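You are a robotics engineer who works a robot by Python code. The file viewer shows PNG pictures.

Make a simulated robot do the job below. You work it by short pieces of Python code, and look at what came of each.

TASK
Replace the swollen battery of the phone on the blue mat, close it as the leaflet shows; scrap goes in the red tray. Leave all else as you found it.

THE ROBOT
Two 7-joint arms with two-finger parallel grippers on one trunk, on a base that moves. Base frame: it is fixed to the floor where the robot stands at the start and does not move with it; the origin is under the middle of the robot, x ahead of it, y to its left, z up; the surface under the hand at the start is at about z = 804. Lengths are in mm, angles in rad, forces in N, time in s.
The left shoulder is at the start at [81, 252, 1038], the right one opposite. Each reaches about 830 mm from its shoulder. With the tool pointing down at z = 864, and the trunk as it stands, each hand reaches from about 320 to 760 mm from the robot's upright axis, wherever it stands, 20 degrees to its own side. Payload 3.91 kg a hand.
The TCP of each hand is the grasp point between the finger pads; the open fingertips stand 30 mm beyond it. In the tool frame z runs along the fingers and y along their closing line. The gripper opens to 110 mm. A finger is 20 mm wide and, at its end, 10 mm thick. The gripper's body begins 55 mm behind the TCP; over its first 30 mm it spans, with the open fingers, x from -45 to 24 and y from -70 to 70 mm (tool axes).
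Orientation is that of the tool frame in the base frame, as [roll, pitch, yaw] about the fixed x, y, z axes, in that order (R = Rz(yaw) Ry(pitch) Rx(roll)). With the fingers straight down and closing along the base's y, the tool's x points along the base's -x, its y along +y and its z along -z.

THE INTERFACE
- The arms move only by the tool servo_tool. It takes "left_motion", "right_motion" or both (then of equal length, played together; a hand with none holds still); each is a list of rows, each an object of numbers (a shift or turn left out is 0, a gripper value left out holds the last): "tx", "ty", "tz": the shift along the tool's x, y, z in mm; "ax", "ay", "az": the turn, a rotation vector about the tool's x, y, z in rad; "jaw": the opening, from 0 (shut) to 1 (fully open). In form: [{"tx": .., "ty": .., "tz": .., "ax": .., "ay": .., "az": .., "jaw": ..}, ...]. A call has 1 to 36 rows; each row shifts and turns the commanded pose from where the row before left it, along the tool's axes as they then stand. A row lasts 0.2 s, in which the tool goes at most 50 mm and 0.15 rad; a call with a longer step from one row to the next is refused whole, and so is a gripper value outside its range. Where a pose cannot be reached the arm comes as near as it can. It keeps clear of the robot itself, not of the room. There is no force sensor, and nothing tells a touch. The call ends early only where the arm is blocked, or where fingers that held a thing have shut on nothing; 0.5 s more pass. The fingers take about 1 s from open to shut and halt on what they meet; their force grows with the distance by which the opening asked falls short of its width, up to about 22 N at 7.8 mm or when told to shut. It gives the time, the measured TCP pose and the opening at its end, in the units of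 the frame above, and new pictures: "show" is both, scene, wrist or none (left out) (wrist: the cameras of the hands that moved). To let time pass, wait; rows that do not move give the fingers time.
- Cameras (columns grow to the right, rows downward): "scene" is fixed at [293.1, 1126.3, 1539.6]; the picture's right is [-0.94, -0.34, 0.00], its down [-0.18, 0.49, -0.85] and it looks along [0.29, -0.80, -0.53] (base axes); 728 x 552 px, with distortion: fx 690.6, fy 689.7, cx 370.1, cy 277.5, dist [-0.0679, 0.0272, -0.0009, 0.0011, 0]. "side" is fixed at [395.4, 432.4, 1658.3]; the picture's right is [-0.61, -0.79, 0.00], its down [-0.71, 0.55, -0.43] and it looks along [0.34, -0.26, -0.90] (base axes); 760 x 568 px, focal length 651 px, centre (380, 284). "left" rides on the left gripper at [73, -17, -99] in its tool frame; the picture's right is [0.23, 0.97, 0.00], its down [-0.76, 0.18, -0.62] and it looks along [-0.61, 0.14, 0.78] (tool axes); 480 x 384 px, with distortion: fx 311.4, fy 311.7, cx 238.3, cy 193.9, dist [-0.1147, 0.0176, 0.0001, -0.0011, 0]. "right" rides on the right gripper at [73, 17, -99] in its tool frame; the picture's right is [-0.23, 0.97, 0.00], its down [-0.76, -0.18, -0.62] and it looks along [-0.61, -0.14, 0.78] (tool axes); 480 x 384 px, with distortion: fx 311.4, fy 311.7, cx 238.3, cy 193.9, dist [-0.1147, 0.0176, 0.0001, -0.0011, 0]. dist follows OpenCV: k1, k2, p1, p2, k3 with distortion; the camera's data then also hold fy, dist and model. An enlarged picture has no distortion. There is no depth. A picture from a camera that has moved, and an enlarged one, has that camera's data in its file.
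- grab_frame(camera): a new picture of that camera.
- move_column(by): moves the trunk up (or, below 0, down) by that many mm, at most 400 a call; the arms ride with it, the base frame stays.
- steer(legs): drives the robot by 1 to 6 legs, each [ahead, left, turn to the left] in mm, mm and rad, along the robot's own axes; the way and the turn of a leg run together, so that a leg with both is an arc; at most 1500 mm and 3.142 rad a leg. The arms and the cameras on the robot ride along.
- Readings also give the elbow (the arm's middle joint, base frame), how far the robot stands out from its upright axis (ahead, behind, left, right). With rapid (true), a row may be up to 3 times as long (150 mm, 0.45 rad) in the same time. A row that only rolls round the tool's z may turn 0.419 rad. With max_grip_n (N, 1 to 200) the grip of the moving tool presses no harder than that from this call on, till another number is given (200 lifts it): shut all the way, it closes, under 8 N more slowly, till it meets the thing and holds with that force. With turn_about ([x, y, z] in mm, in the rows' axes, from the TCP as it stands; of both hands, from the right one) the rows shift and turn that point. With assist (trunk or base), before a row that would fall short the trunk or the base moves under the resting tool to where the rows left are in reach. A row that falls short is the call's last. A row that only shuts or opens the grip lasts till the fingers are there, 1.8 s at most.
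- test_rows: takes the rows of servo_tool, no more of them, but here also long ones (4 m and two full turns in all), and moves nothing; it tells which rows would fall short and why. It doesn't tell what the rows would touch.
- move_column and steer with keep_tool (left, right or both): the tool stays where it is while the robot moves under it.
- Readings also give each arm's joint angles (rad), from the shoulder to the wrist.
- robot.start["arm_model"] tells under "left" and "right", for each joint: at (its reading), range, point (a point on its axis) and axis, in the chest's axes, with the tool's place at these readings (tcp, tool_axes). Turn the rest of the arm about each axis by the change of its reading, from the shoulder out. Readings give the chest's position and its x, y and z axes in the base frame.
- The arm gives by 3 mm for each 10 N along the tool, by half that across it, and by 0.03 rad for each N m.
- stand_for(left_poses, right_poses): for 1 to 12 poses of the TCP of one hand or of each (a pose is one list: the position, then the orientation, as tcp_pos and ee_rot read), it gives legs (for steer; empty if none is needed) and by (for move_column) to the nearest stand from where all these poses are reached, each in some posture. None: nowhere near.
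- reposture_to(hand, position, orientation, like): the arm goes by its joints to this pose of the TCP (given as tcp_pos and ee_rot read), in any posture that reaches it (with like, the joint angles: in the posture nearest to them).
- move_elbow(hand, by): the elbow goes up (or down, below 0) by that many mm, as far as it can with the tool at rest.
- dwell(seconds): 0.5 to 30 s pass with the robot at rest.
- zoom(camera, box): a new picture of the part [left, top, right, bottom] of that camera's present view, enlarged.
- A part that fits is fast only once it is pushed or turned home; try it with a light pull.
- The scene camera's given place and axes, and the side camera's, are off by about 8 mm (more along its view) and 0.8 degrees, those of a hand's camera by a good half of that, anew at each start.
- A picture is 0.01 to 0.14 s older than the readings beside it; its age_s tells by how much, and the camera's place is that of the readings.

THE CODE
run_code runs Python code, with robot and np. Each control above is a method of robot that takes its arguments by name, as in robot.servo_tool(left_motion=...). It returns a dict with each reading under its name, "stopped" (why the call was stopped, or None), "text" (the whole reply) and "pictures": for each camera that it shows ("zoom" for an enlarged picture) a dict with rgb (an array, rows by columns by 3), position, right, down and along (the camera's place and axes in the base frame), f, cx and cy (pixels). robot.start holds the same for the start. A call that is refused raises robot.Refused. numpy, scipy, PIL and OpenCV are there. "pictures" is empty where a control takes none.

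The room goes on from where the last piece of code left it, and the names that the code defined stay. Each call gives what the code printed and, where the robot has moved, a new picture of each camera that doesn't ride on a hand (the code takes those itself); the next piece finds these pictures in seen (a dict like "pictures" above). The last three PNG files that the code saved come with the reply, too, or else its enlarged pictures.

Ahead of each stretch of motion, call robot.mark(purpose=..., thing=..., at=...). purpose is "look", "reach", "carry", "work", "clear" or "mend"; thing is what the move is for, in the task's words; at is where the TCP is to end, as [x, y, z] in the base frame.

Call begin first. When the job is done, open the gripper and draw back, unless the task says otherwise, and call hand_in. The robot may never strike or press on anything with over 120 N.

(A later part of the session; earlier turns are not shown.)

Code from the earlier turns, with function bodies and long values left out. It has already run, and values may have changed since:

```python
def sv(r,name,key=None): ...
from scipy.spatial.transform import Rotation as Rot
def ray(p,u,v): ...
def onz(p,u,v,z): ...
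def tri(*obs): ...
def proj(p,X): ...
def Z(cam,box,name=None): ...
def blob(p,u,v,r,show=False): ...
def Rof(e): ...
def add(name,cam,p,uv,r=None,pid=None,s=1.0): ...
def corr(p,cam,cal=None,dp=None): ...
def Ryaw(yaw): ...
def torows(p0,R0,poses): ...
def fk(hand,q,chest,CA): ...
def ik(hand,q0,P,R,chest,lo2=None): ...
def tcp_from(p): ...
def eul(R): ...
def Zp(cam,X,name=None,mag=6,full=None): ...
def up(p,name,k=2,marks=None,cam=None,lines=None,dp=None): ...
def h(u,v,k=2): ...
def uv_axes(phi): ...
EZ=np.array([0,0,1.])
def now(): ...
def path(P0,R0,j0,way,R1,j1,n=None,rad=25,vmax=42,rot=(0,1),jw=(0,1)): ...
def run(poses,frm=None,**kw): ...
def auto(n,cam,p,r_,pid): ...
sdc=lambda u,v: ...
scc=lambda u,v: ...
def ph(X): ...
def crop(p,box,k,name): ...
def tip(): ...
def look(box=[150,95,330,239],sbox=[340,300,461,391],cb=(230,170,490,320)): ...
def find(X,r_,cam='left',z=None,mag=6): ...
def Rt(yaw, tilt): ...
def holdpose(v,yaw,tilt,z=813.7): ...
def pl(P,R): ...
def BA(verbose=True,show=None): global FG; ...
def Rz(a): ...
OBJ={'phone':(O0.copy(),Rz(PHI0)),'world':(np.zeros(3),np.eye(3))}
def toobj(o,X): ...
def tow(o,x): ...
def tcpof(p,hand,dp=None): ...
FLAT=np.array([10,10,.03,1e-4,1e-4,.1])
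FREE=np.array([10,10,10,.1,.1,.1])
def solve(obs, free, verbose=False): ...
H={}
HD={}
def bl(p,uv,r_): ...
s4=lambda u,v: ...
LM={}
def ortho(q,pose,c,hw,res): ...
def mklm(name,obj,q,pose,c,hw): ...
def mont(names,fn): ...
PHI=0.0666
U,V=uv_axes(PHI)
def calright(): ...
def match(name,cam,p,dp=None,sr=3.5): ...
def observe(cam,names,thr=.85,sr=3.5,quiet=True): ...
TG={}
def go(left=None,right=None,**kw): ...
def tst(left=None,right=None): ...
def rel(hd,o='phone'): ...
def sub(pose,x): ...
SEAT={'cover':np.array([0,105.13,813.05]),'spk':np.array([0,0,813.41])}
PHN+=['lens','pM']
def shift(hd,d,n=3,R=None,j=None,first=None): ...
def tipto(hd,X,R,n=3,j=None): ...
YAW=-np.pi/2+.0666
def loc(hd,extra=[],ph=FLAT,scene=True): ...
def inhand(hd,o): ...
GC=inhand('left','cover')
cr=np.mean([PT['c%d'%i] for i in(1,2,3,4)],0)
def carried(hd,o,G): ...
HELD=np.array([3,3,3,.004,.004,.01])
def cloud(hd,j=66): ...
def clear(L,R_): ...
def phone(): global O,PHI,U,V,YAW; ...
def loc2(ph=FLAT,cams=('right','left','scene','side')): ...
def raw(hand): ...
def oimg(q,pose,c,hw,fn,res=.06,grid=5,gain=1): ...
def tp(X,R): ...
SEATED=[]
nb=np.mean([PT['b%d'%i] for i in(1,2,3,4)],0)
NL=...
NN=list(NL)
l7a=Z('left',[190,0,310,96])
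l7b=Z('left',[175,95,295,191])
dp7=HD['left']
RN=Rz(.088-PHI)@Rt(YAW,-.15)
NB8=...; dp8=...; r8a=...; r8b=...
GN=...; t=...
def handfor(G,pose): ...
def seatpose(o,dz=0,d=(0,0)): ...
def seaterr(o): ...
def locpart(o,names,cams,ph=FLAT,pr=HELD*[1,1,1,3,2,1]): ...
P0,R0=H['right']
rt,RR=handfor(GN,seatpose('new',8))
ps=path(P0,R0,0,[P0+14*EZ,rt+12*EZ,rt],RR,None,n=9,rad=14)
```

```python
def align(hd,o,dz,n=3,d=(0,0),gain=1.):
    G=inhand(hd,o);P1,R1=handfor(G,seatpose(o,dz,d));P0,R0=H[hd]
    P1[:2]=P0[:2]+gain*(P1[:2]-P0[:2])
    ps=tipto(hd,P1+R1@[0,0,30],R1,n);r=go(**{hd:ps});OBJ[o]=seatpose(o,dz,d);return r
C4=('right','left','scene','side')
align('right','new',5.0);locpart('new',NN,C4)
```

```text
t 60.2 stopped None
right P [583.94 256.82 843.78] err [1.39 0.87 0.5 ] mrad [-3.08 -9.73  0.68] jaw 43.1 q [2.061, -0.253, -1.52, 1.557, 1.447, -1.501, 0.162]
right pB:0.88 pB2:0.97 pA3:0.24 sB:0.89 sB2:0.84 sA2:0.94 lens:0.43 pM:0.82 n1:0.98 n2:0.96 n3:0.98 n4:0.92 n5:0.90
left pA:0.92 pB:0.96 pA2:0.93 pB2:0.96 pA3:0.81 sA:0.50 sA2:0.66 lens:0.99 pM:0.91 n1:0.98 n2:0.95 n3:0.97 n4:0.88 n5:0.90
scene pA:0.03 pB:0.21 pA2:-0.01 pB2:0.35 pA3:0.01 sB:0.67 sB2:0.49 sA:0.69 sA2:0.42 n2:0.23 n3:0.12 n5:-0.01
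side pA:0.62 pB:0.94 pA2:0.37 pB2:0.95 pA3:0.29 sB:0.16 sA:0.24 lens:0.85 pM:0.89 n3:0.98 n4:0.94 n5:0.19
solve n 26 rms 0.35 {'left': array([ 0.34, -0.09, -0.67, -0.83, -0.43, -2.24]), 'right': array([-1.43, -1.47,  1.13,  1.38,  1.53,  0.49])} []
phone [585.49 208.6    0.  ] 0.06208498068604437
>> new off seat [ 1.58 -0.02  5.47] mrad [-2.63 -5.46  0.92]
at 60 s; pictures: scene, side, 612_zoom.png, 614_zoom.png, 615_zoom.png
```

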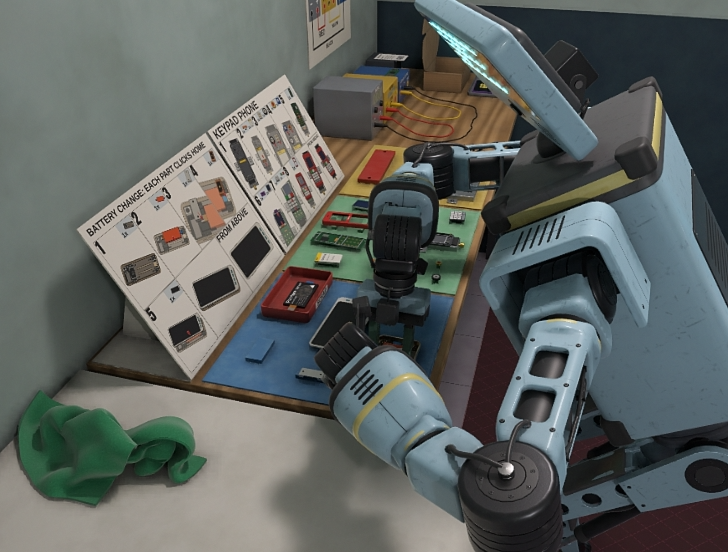

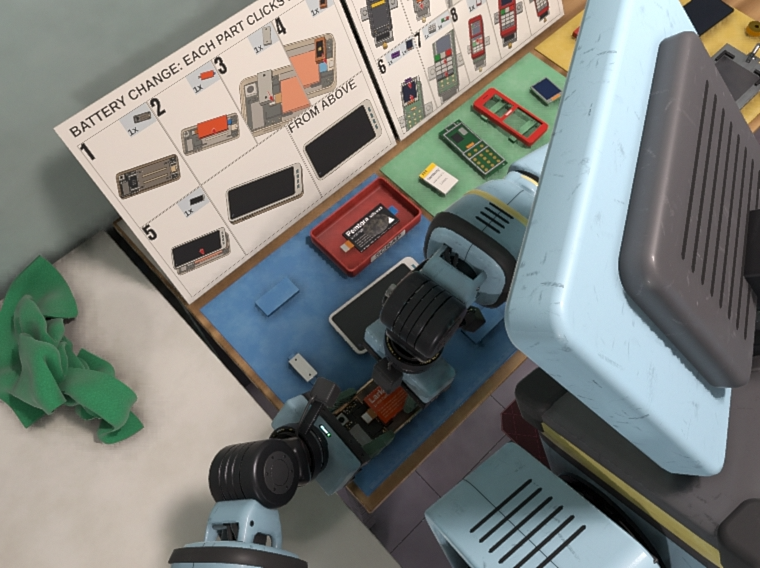

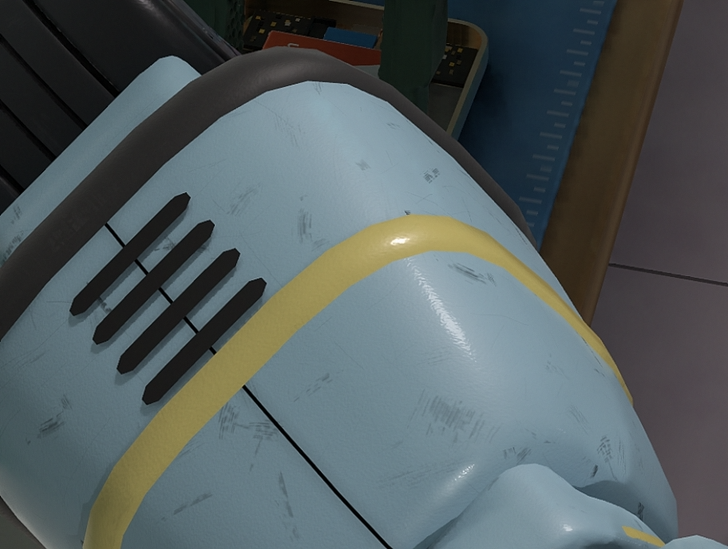

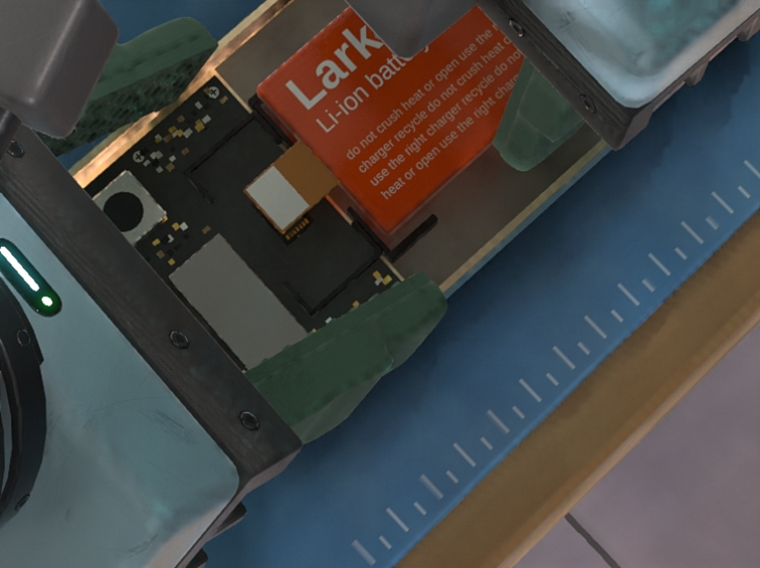

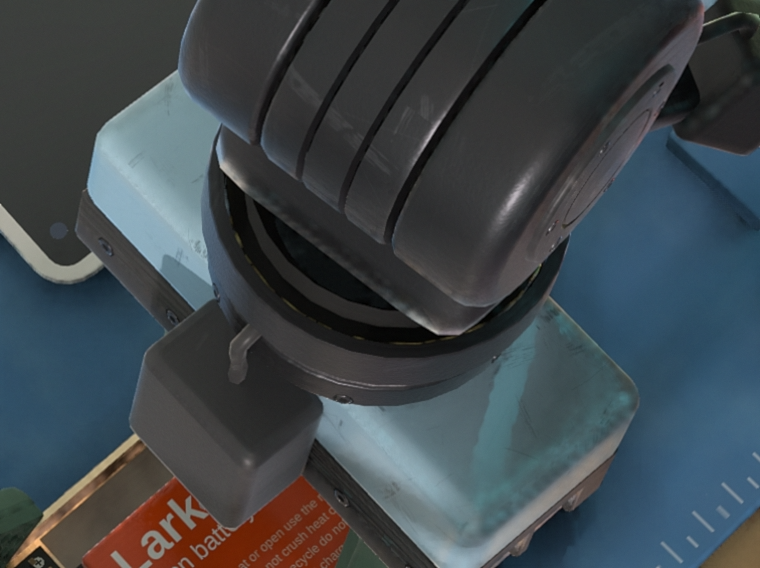

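```python
def nudge(hd,o,dz,gain=1.,n=2,yaw=False):
    e,a=seaterr(o);d=-gain*(e[0]*U+e[1]*V)+(dz-e[2])*EZ;P,R=H[hd]
    R1=Rz(-a[2]/1000)@R if yaw else R
    r=go(**{hd:tipto(hd,P+R@[0,0,30]+d,R1,n)});OBJ[o]=(OBJ[o][0]+d,OBJ[o][1]);return r
nudge('right','new',4.7,gain=.9);locpart('new',NN,C4);up(Z('left',[130,0,390,208]),'a.png',k=1)
```

```text
>> new off seat [ 1.58 -0.02  5.47] mrad [-2.63 -5.46  0.92]
t 60.9 stopped None
right P [582.29 255.32 842.75] err [-0.23 -0.69 -0.2 ] mrad [-2.65  0.67  0.18] jaw 43.1 q [2.059, -0.251, -1.52, 1.566, 1.445, -1.499, 0.168]
right pA:0.43 pB:0.96 pA2:0.38 pB2:0.97 pA3:0.23 sB:0.89 sB2:0.84 sA2:0.92 pM:0.69 n1:0.98 n2:0.96 n3:0.97 n4:0.92 n5:0.89
left pA:0.91 pB:0.96 pA2:0.93 pB2:0.96 pA3:0.81 sA:0.51 sA2:0.58 lens:0.99 pM:0.91 n1:0.98 n2:0.95 n3:0.97 n4:0.89 n5:0.91
scene pA:0.03 pB:0.20 pA2:-0.01 pB2:0.35 pA3:0.04 sB:0.83 sB2:0.59 sA:0.36 sA2:0.31 n1:0.53 n2:0.24 n3:0.12 n4:0.08 n5:-0.01
side pA:0.63 pB:0.94 pA2:0.42 pB2:0.94 pA3:0.32 sB:0.18 sA2:0.15 lens:0.85 pM:0.90 n1:0.55 n3:0.98 n4:0.94 n5:0.16
solve n 26 rms 0.38 {'left': array([ 0.45, -0.11, -0.69, -0.54, -0.27, -1.28]), 'right': array([-1.63, -0.82,  1.19,  2.65,  1.01,  0.67])} []
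phone [585.57 208.59   0.  ] 0.06264284893290019
>> new off seat [-0.37 -0.55  4.53] mrad [-1.85 -5.99  1.09]
at 61 s; pictures: scene, side, a.png
```

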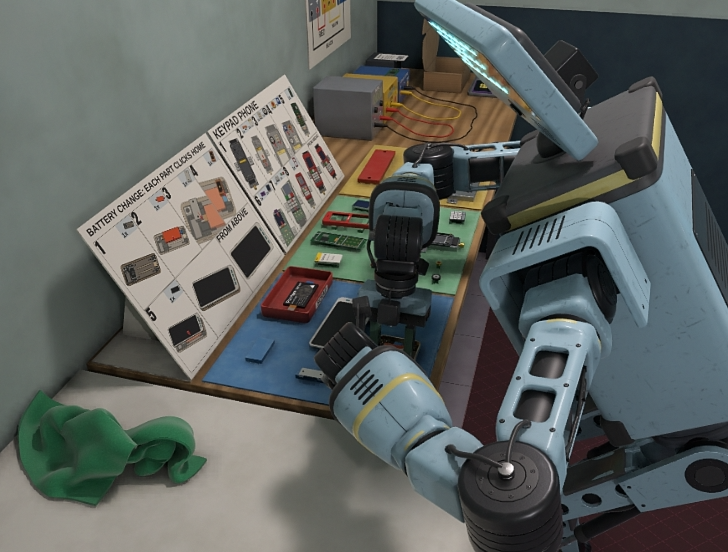

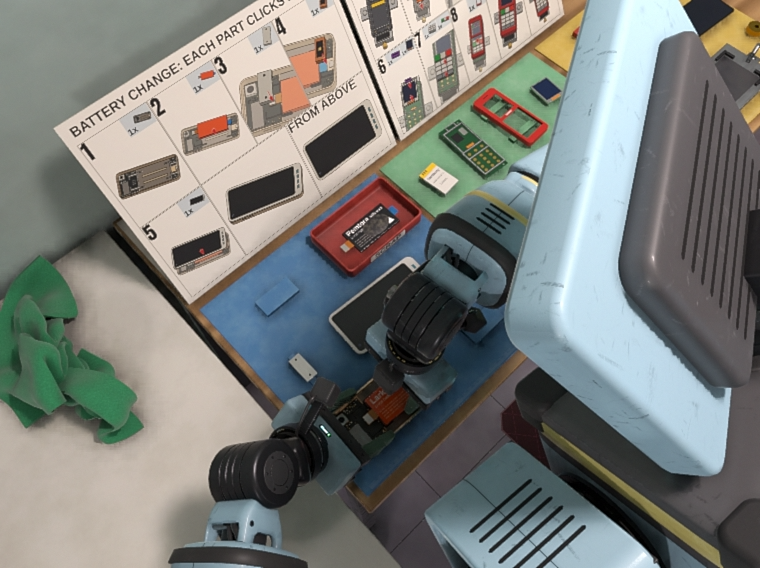

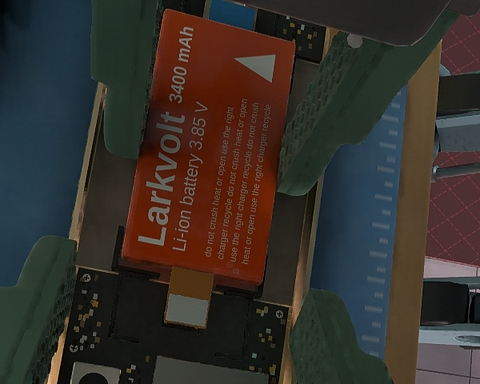

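```python
d=.25*U+.6*V-3.3*EZ
r=go(None,tipto('right',H['right'][0]+H['right'][1]@[0,0,30]+d,H['right'][1],4));OBJ['new']=(OBJ['new'][0]+d,OBJ['new'][1])
locpart('new',NN,C4);up(Z('left',[130,0,390,208]),'a.png')
```

```text
t 61.9 stopped None
right P [581.24 255.91 838.92] err [-1.09 -0.04 -0.63] mrad [-2.88 -0.57  0.62] jaw 43.1 q [2.054, -0.253, -1.527, 1.562, 1.44, -1.496, 0.166]
right pA:0.38 pB:0.96 pA2:0.37 pB2:0.97 sB:0.88 sB2:0.84 sA:0.52 sA2:0.93 lens:0.15 pM:0.56 n1:0.98 n2:0.95 n3:0.97 n4:0.92 n5:0.88
left pA:0.92 pB:0.96 pA2:0.93 pB2:0.96 pA3:0.81 sA:0.14 sA2:0.16 lens:0.99 pM:0.91 n1:0.98 n2:0.95 n3:0.97 n4:0.88 n5:0.91
scene pA:0.03 pB:0.21 pA2:-0.01 pB2:0.35 pA3:0.04 sB:0.85 sB2:0.75 sA:0.36 sA2:0.28 n1:0.11 n2:0.17 n5:-0.06
side pA:0.64 pB:0.94 pA2:0.32 pB2:0.94 pA3:0.35 sB:0.19 sB2:0.33 sA:0.02 lens:0.85 pM:0.90 n2:0.20 n3:0.98 n4:0.94 n5:0.17
solve n 26 rms 0.38 {'left': array([ 0.36, -0.12, -0.64, -0.74, -0.47, -1.59]), 'right': array([-0.93, -0.87,  1.66,  2.93,  0.21, -1.02])} []
phone [585.51 208.55   0.  ] 0.06248921785045129
>> new off seat [-0.42 -0.01  1.27] mrad [-2.91 -6.6   0.81]
at 62 s; pictures: scene, side, a.png
```

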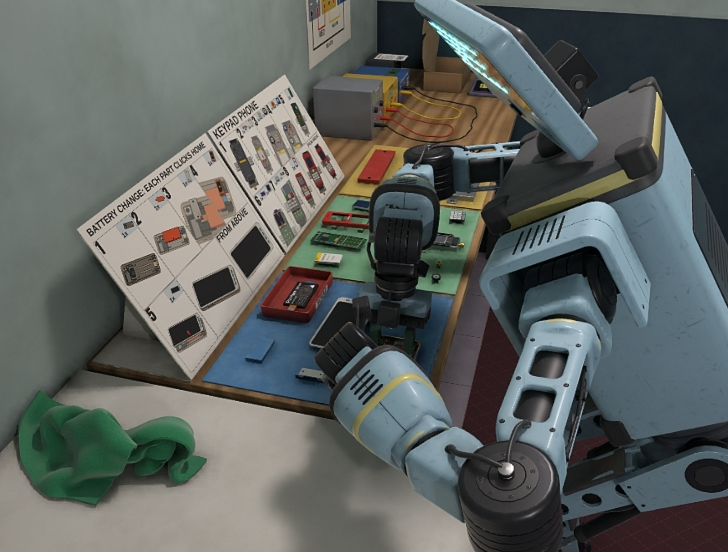

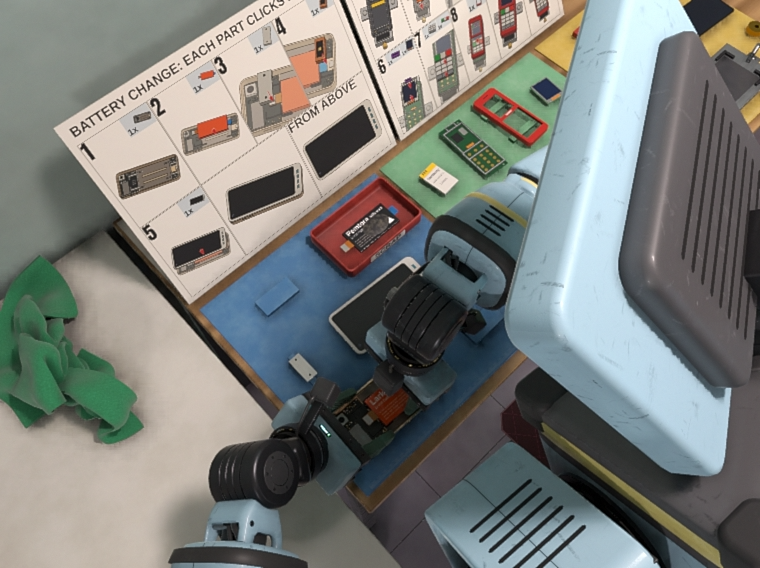

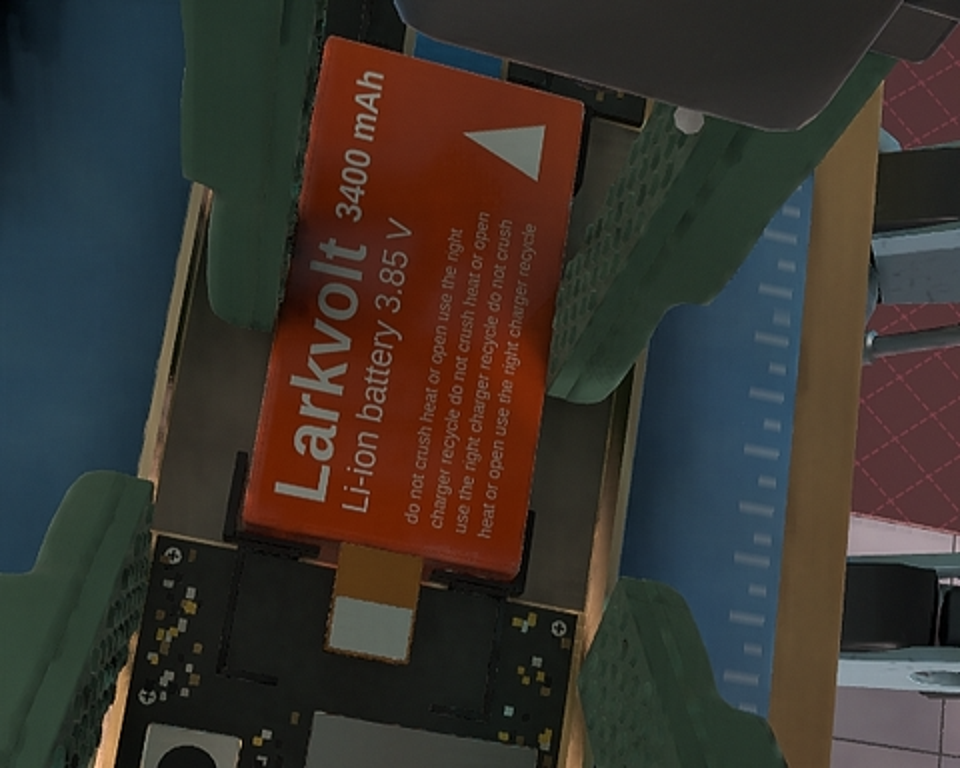

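```python
ps=shift('right',-5.8*EZ+.3*U,5)
robot.mark(purpose='work',thing='new battery (press it home)',at=[float(x) for x in H['right'][0]-1.3*EZ])
r=go(None,ps+ps[-1:]);OBJ['new']=seatpose('new')
locpart('new',NN,C4);print(inhand('right','new')[0],H['right'][0]-TG['right'][0]);up(Z('left',[130,0,390,208]),'a.png')
```

```text
t 63.2 stopped None
right P [582.88 256.52 837.8 ] err [0.6  0.62 4.06] mrad [0.7  3.14 0.67] jaw 43.1 q [2.049, -0.253, -1.525, 1.557, 1.44, -1.494, 0.162]
right pA:0.39 pB:0.96 pA2:0.38 pB2:0.97 pA3:0.25 sB:0.89 sB2:0.85 sA2:0.93 lens:0.23 pM:0.53 n1:0.98 n2:0.95 n3:0.97 n4:0.91 n5:0.89
left pA:0.92 pB:0.95 pA2:0.93 pB2:0.96 pA3:0.80 sA:0.12 sA2:0.16 lens:0.99 pM:0.91 n1:0.98 n2:0.95 n3:0.97 n4:0.88 n5:0.91
scene pB:0.20 pA2:-0.01 pB2:0.34 pA3:0.03 sB:0.85 sB2:0.75 sA:0.39 sA2:0.34 n5:-0.06
side pA:0.64 pB:0.94 pA2:0.27 pB2:0.94 pA3:0.35 sB:0.17 sA2:0.11 lens:0.85 pM:0.90 n2:0.20 n3:0.98 n4:0.94 n5:0.17
solve n 26 rms 0.37 {'left': array([ 0.39, -0.14, -0.61, -0.59, -0.45, -1.35]), 'right': array([-2.02, -1.33,  1.75,  1.33,  1.18, -0.76])} []
phone [585.51 208.47   0.  ] 0.06272319442898738
>> new off seat [-0.08  0.11  0.11] mrad [-0.93 -1.27  0.53]
[-0.3   0.29 27.09] [ 0.14 -0.01  4.62]
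at 63 s; pictures: scene, side, a.png
```

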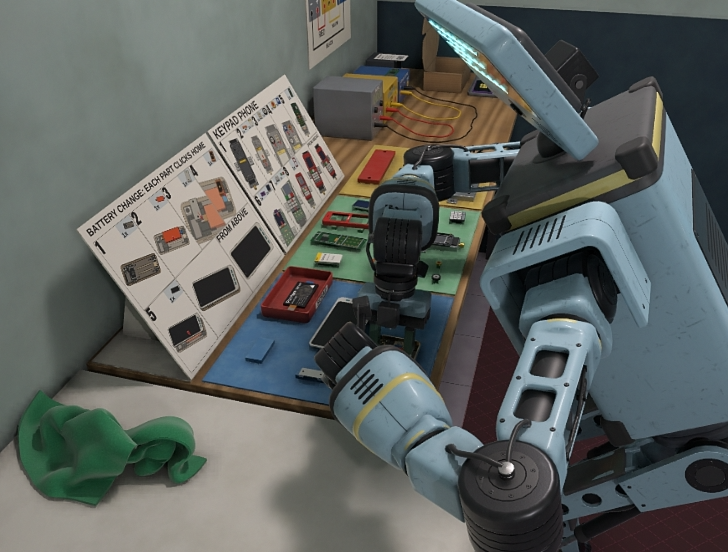

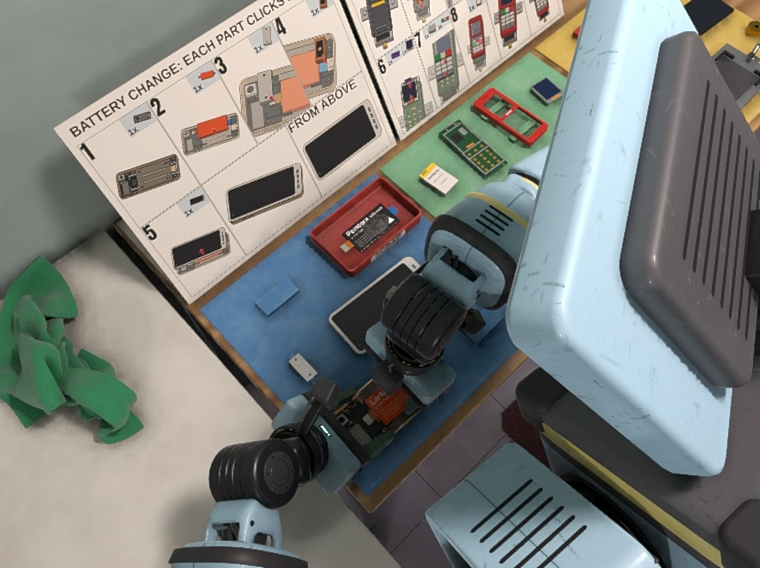

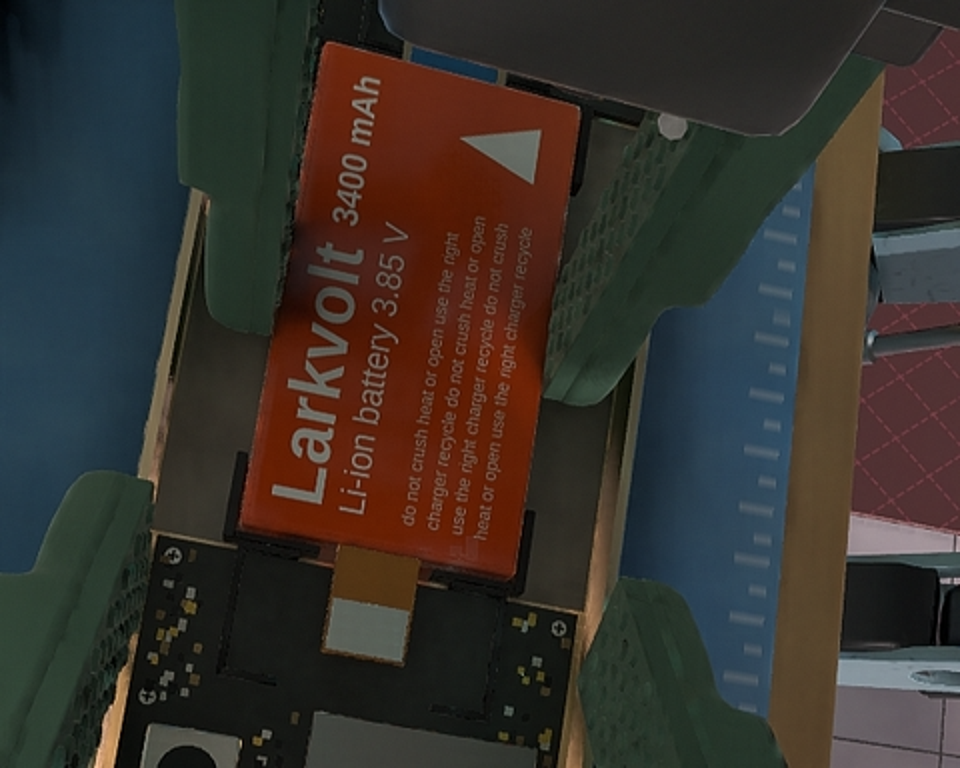

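```python
H['left']=TG['left'];P0,R0=H['left']
cy=Rot.from_matrix(OBJ['cover'][1]).as_rotvec()[2];Rc=Ryaw(-np.pi/2+cy);lt=OBJ['cover'][0]+36*EZ
L=path(P0,R0,65,[P0+32*EZ+6*V,lt+18*EZ+3*V,lt],Rc,48,n=11,rot=(.15,.95),jw=(.25,.8),rad=18)
P1,R1=H['right'];R_=[(P1+z*EZ,R1,None) for z in(1,2.5,4,4.6,5.4,6.4,7.2,7.6)]
clear(L,R_)
if tst(L,R_):
    robot.mark(purpose='work',thing='new battery (light pull)',at=[float(x) for x in P1+3*EZ])
    r=go(L,R_)
    PHflat=OBJ['phone']
    for k in('phone','new'): OBJ[k]=(OBJ[k][0]+2*EZ,OBJ[k][1])
    locpart('new',NN,('right','scene','side'),ph=FREE);print(tow('phone',[0,52,808]),tow(PHflat,[0,52,808]),Rot.from_matrix(OBJ['phone'][1]).as_rotvec()*1000)
    up(Z('right',[110,30,390,254]),'a.png');Z('scene',[330,320,451,411],'b.png')
```

```text
clearance [34, 37, 41, 31, 25, 26, 34, 27, 19, 15, 14]
low L [811, 819, 833, 838, 838, 838, 838, 839, 834, 826, 823] low R [808, 809, 811, 811, 812, 813, 814, 814, 814, 814, 814]
11 every row is in reach
t 65.9 stopped None
left P [688.9  341.38 854.62] err [-0.99  1.9   1.15] mrad [ 4.06 -7.31 -1.71] jaw 48.0 q [-0.195, 2.358, 0.578, 2.089, 1.895, -1.021, 2.618]
right P [583.82 255.93 840.15] err [ 1.4   0.03 -5.81] mrad [-5.85 -4.87  0.54] jaw 43.1 q [2.072, -0.253, -1.532, 1.562, 1.456, -1.489, 0.168]
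right pB:0.97 pB2:0.97 pA3:0.50 sB:0.93 sB2:0.91 sA2:0.82 pM:0.57 n1:0.96 n2:0.95 n3:0.97 n4:0.92 n5:0.96
scene pA:0.88 pB:0.93 pA2:0.90 pB2:0.94 pA3:0.70 sB:0.89 sB2:0.78 sA:0.34 sA2:0.16 lens:0.99 pM:0.94 n1:0.79 n2:0.93 n3:0.98 n4:0.92 n5:0.96
side pA:0.92 pB:0.95 pA2:0.93 pB2:0.96 pA3:0.82 lens:0.99 pM:0.96 n2:0.16 n3:0.98 n4:0.95
solve n 28 rms 0.36 {'right': array([-2.44, -0.91,  2.04,  1.79,  1.16, -0.77])} []
phone [592.05 204.88   0.  ] 0.06251170099141638
>> new off seat [-0.04  0.11  0.17] mrad [-0.82  3.86  0.51]
[582.87 260.12 810.62] [582.24 260.39 808.01] [-4.37 -7.2  62.51]
at 66 s; pictures: scene, side, a.png, b.png
```

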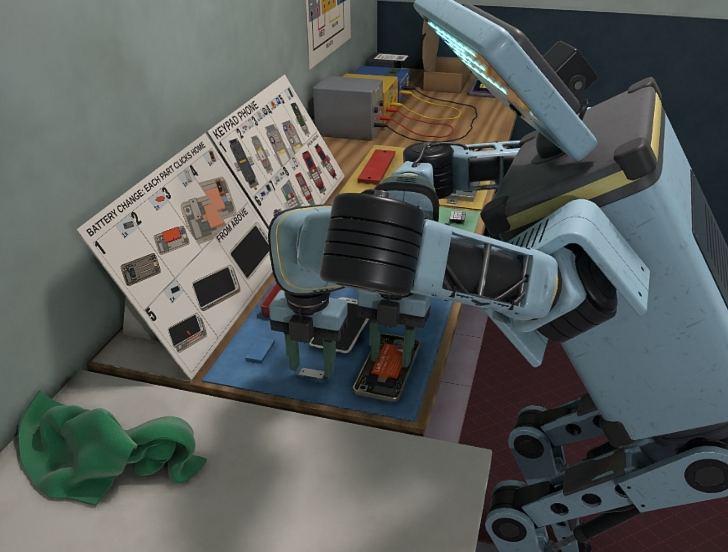

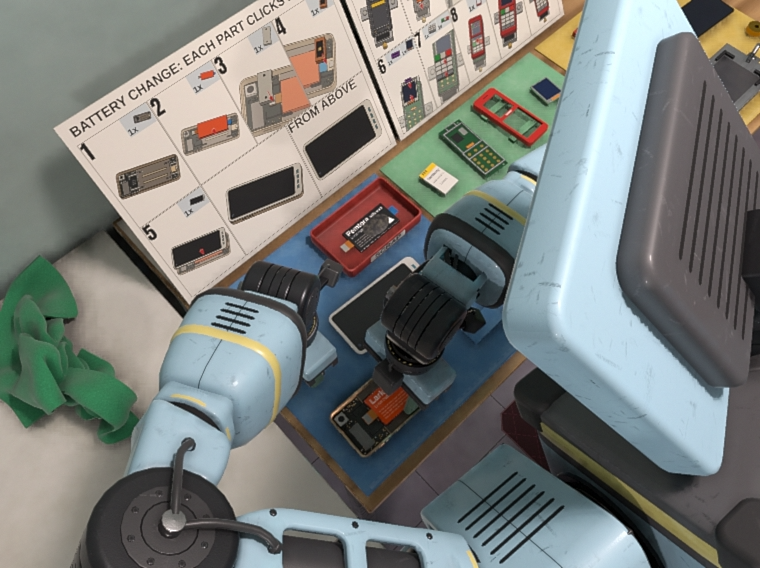

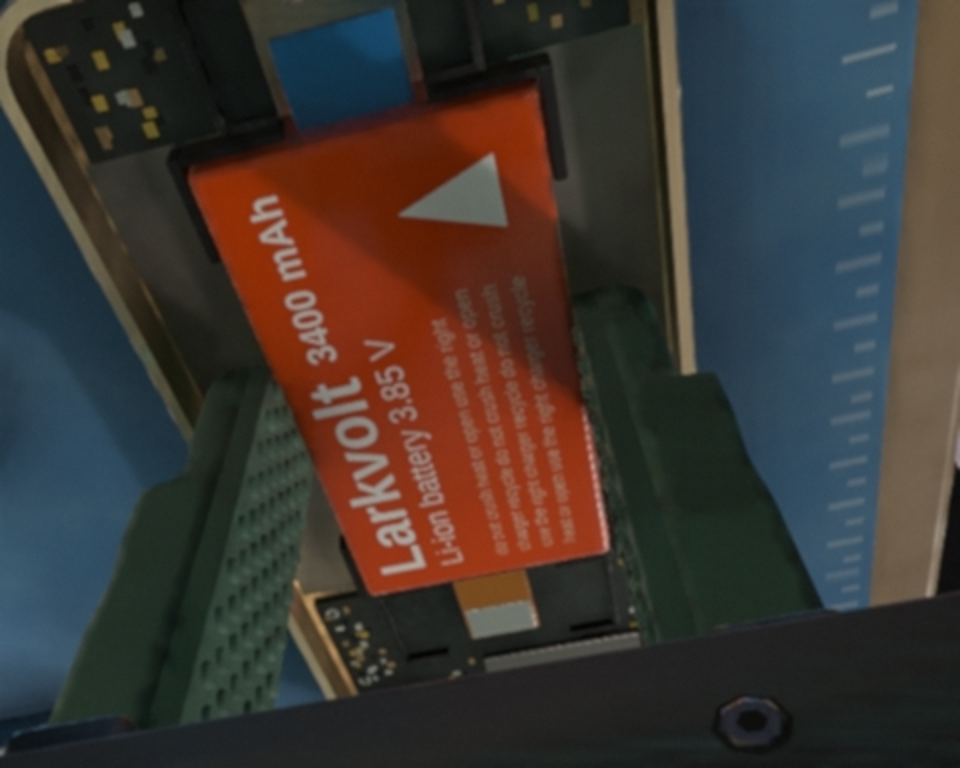

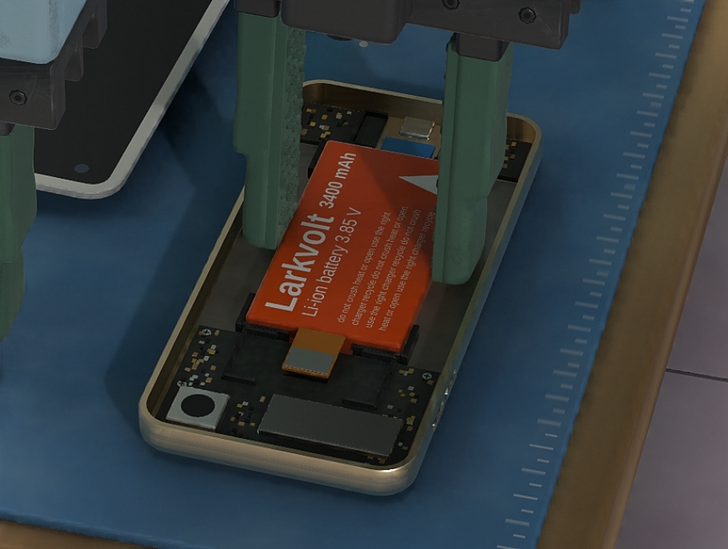

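```python
ps=shift('right',-3.0*EZ,3)
robot.mark(purpose='clear',thing='new battery',at=[float(x) for x in ps[-1][0]])
r=go(None,ps+[(ps[-1][0],ps[-1][1],48)])
OBJ['phone']=PHflat;OBJ['new']=seatpose('new');locpart('new',NN,('right','scene','side'));rel('right')
CN=['hole1','hole2']
solve(observe('left',CN,thr=.8)+observe('scene',CN,thr=.8),{'cover':HELD});rel('left','cover');print(OBJ['cover'][0])
cy=Rot.from_matrix(OBJ['cover'][1]).as_rotvec()[2];Rc=Ryaw(-np.pi/2+cy)
sy=Rot.from_matrix(OBJ['spk'][1]).as_rotvec()[2];Rs=Ryaw(-np.pi/2+sy)
P0,R0=H['right'];rt=OBJ['spk'][0]+37*EZ
R_=path(P0,R0,48,[P0+26*EZ-2*V,P0+30*EZ-70*V+22*U,rt+14*EZ,rt],Rs,38,n=10,rad=18,rot=(.3,.9),jw=(.25,.8))
L=[(*H['left'],None)]*5+tipto('left',tow('cover',[0,0,-2.7]),Rc,4)
clear(L,R_)
if tst(L,R_):
    robot.mark(purpose='reach',thing='metal cover and orange part',at=[float(x) for x in L[-1][0]])
    r=go(L,R_)
    solve(observe('left',CN,thr=.8)+observe('scene',CN,thr=.8),{'cover':HELD});rel('left','cover');print(OBJ['cover'][0])
    up(Z('left',[140,90,340,250]),'a.png',k=1);Z('side',[330,345,457,465],'b.png')
```

```text
t 66.9 stopped None
right P [583.83 255.94 839.86] err [0.88 0.18 1.84] mrad [ 0.77 -0.66  0.11] jaw 48.0 q [2.066, -0.251, -1.534, 1.562, 1.45, -1.485, 0.168]
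right pA:0.80 pB:0.98 pA2:0.78 pB2:0.98 pA3:0.67 sB:0.94 sB2:0.91 sA2:0.82 lens:0.31 pM:0.59 n1:0.98 n2:0.97 n3:0.98 n4:0.94 n5:0.98
scene pA:0.86 pB:0.92 pA2:0.91 pB2:0.94 pA3:0.69 sB:0.89 sB2:0.81 sA:0.28 sA2:0.20 lens:0.99 pM:0.94 n1:0.92 n2:0.94 n3:0.98 n4:0.92 n5:0.97
side pA:0.92 pB:0.96 pA2:0.93 pB2:0.96 pA3:0.81 sA:0.00 lens:1.00 pM:0.95 n2:0.16 n3:0.98 n4:0.94
solve n 29 rms 0.42 {'right': array([-2.18, -1.  ,  0.14,  0.89,  1.27, -0.29])} []
phone [586.15 208.06  -0.  ] 0.06135799672156957
>> new off seat [-0.04  0.11  0.12] mrad [-0.84  0.72  0.54]
right tip in phone [  0.14  52.06 809.1 ] rot mrad [148.85  -6.08   0.51]
left hole1:0.99 hole2:0.96
scene hole1:0.99 hole2:0.99
solve n 4 rms 0.29 {'left': array([-0.65, -1.04,  0.51, -0.71,  0.93,  0.49])} []
left tip in cover [-0.78  0.78  6.5 ] rot mrad [ 2.27 -5.94 -1.51]
[689.62 340.01 817.97]
clearance [16, 20, 28, 24, 31, 48, 71, 91, 101, 101]
low L [824, 824, 824, 824, 824, 822, 819, 816, 815, 815] low R [812, 828, 834, 836, 837, 838, 838, 839, 830, 825]
10 every row is in reach
t 69.8 stopped None
left P [690.15 339.75 843.23] err [ 0.53 -0.26 -2.04] mrad [ 1.08  2.14 -4.23] jaw 48.0 q [-0.222, 2.367, 0.574, 2.08, 1.888, -1.0, 2.62]
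right P [692.87  89.22 856.17] err [0.53 3.36 0.87] mrad [-4.85 -2.39 -4.72] jaw 37.8 q [2.114, 0.168, -1.497, 1.688, 1.532, -1.644, -0.148]
left hole1:1.00 hole2:0.94
scene hole1:0.99 hole2:0.98
solve n 4 rms 0.37 {'left': array([-0.62, -1.14,  0.91, -0.47,  0.82,  0.76])} []
left tip in cover [-0.46 -0.45 -3.91] rot mrad [ 0.89  3.56 -2.11]
[689.91 339.45 817.43]
at 70 s; pictures: scene, side, a.png, b.png
```

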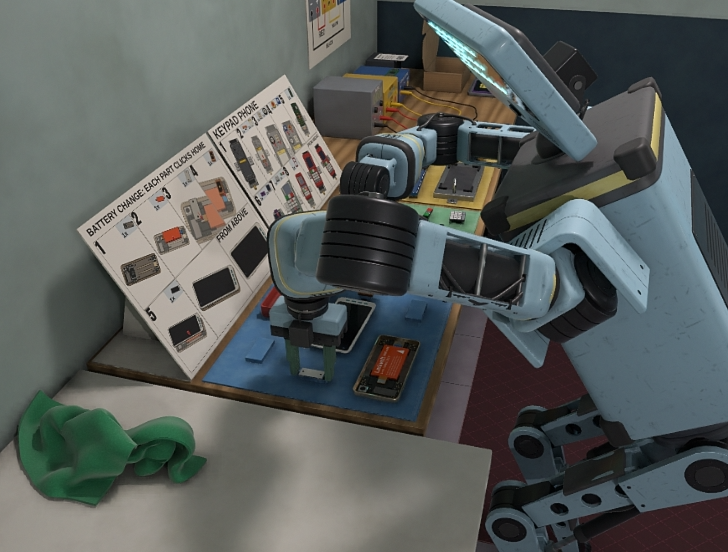

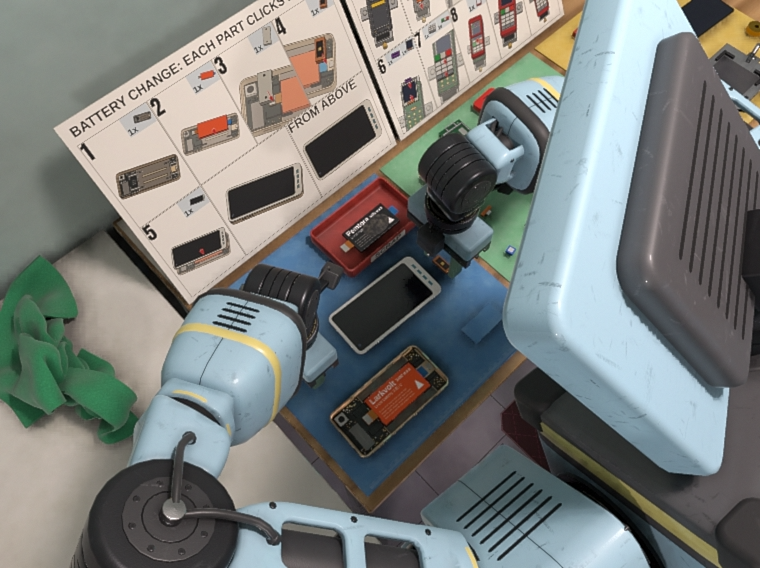

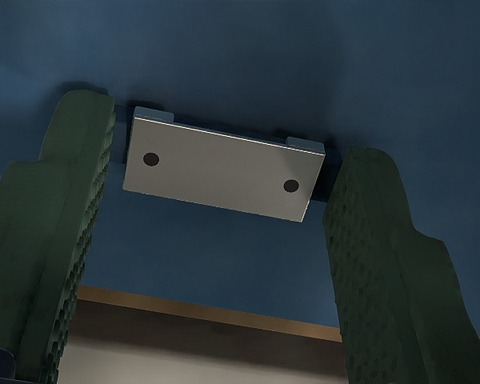

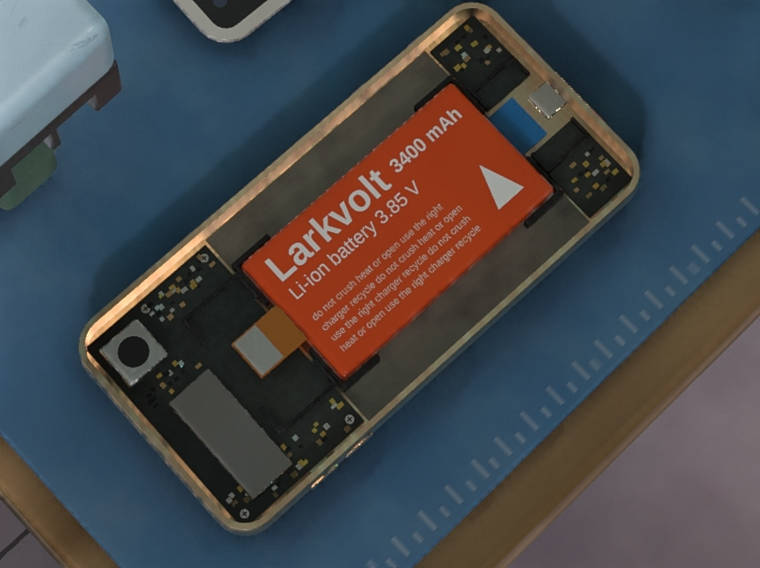

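```python
for n in NN:
    o_,c,hw,T=LM[n];LM[n+'p']=('phone',toobj('phone',tow('new',c)),hw,T)
SEATED=[n+'p' for n in NN]
cy=Rot.from_matrix(OBJ['cover'][1]).as_rotvec()[2]
P,R=H['left'];P1=P+[.3,.4,1.3]
robot.mark(purpose='reach',thing='metal cover',at=[float(x) for x in P1])
r=go([(P1,R,None),(P1,R,None),(P1,R,0)])
solve(observe('left',CN,thr=.8)+observe('scene',CN,thr=.7),{'cover':HELD});rel('left','cover');print(OBJ['cover'][0]);GC2=inhand('left','cover');print(GC2[0],GC[0])
p=Z('left',[140,90,340,250]);up(p,'a.png');print(np.array([bl(p,h(308,312),8),bl(p,h(586,365),8)])*2+.5);Zp('scene',cr,'b.png')
solve(observe('scene',PHN+SEATED)+observe('side',PHN+SEATED),{'phone':FLAT});phone()
```

```text
t 70.7 stopped None
left P [690.48 338.78 844.99] err [ 0.59 -0.57  0.17] mrad [ 0.27 -1.81  1.52] jaw 39.4 q [-0.22, 2.367, 0.576, 2.08, 1.89, -1.004, 2.618]
left hole1:0.99 hole2:0.83
scene hole1:0.98 hole2:0.77
solve n 4 rms 0.24 {'left': array([-0.69, -0.64,  0.24, -0.5 ,  1.03,  0.19])} []
left tip in cover [ 0.   -0.59 -3.04] rot mrad [ 0.59  4.16 -1.28]
[689.74 339.08 817.66]
[-0.59  0.02 26.96] [-0.01 -0.01 27.38]
[[306.44 316.12]
 [585.66 368.59]]
scene pA:0.89 pB:0.88 pA2:0.91 pB2:0.93 pA3:0.66 sB:0.92 sB2:0.83 sA:0.94 sA2:0.88 lens:0.99 pM:0.93 n1p:0.99 n2p:0.95 n3p:0.98 n4p:0.92 n5p:0.98
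side pA:0.92 pB:0.96 pA2:0.94 pB2:0.96 pA3:0.82 sB:0.94 sB2:0.87 sA:0.96 sA2:0.92 lens:0.99 pM:0.96 n1p:0.99 n2p:0.98 n3p:0.99 n4p:0.95 n5p:0.99
solve n 29 rms 0.53 {} []
phone [586.07 208.04  -0.  ] 0.060541385921290866
at 71 s; pictures: scene, side, a.png, b.png
```

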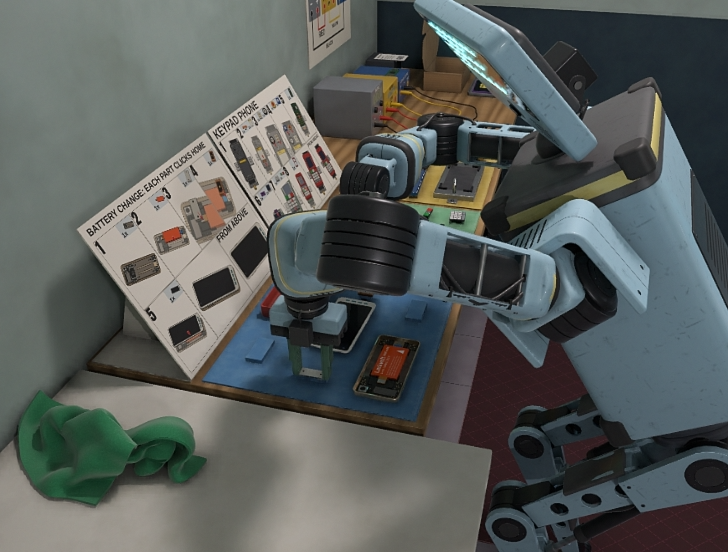

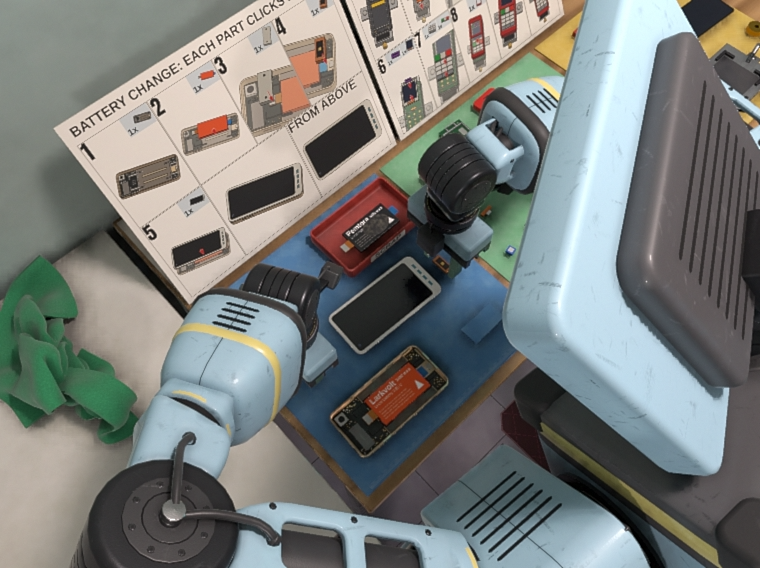

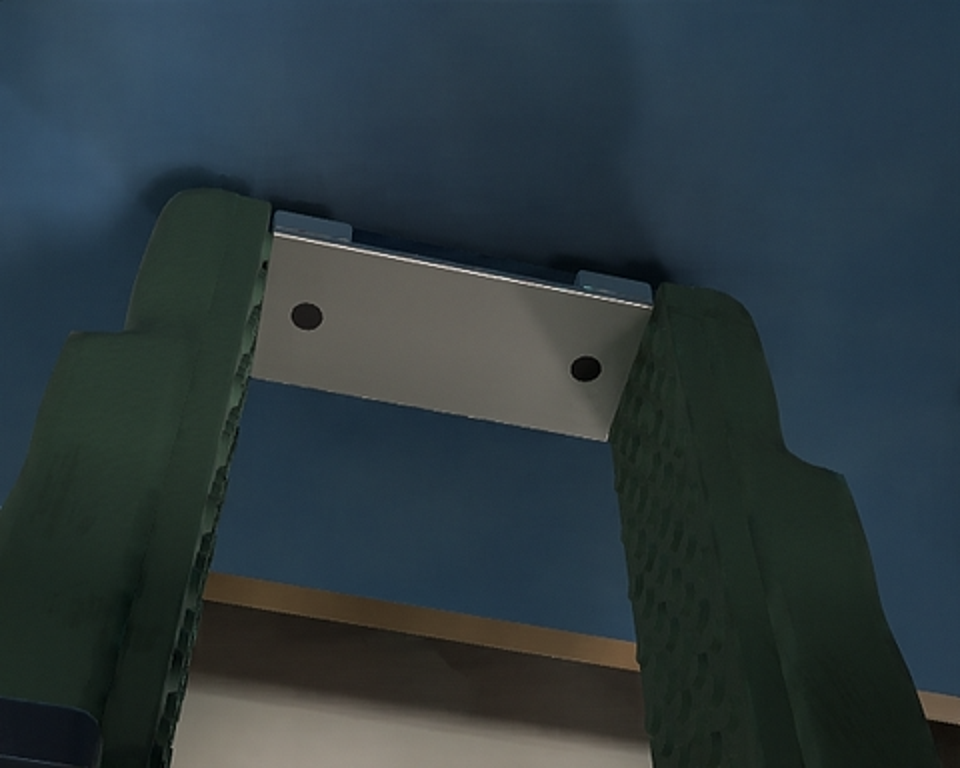

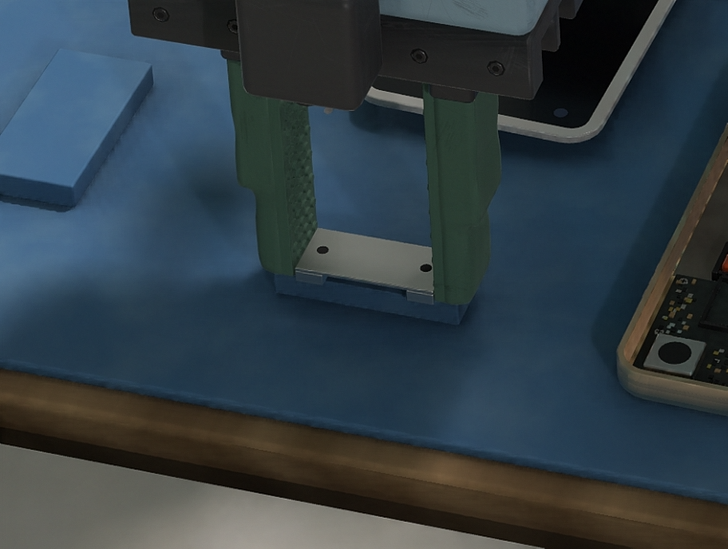

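```python
for n in CN:
    o_,c,hw,T=LM[n];LM[n]=(o_,c,np.array([2.3,2.3]),T[9:-9,9:-9])
P0,R0=H['left'];lt,RR=handfor(GC2,seatpose('cover',5.5))
ps=path(P0,R0,0,[P0+16*EZ,lt+15*EZ,lt],RR,None,n=9,rad=14)
if tst(ps+[(lt-10*EZ,RR,None)]):
    robot.mark(purpose='carry',thing='metal cover',at=[float(x) for x in lt-5.5*EZ])
    r=go(ps);carried('left','cover',GC2)
    C3=('left','scene');locpart('cover',CN,C3,pr=HELD);print(inhand('left','cover')[0])
    up(Z('left',[140,90,340,250]),'a.png');Z('scene',[330,320,451,411],'b.png')
```

```text
10 every row is in reach
t 73.0 stopped None
left P [582.28 314.68 846.09] err [2.42 2.26 0.6 ] mrad [-0.3  -0.06  0.43] jaw 39.4 q [-0.08, 2.321, 0.518, 2.473, 1.74, -0.956, 2.923]
left pA:0.88 pB:0.56 pA2:0.18 pB2:0.26 pA3:0.20 lens:0.47 pM:0.94 n3p:0.87 n4p:0.69 n5p:0.91 hole1:0.99 hole2:0.90
scene pA:0.67 pA2:0.70 pB2:0.51 pA3:0.59 sA:0.50 sA2:0.22 lens:0.97 pM:0.94 n2p:0.78 n3p:0.89 n4p:0.32 n5p:0.91 hole1:0.99 hole2:0.99
solve n 12 rms 0.45 {'left': array([-1.2 , -2.22,  0.88, -0.81,  2.35,  0.49])} []
phone [586.1  208.08  -0.  ] 0.06072219048134622
>> cover off seat [1.06 0.41 6.04] mrad [-0.3   0.43  2.22]
[-0.79  0.06 27.29]
at 73 s; pictures: scene, side, a.png, b.png
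```

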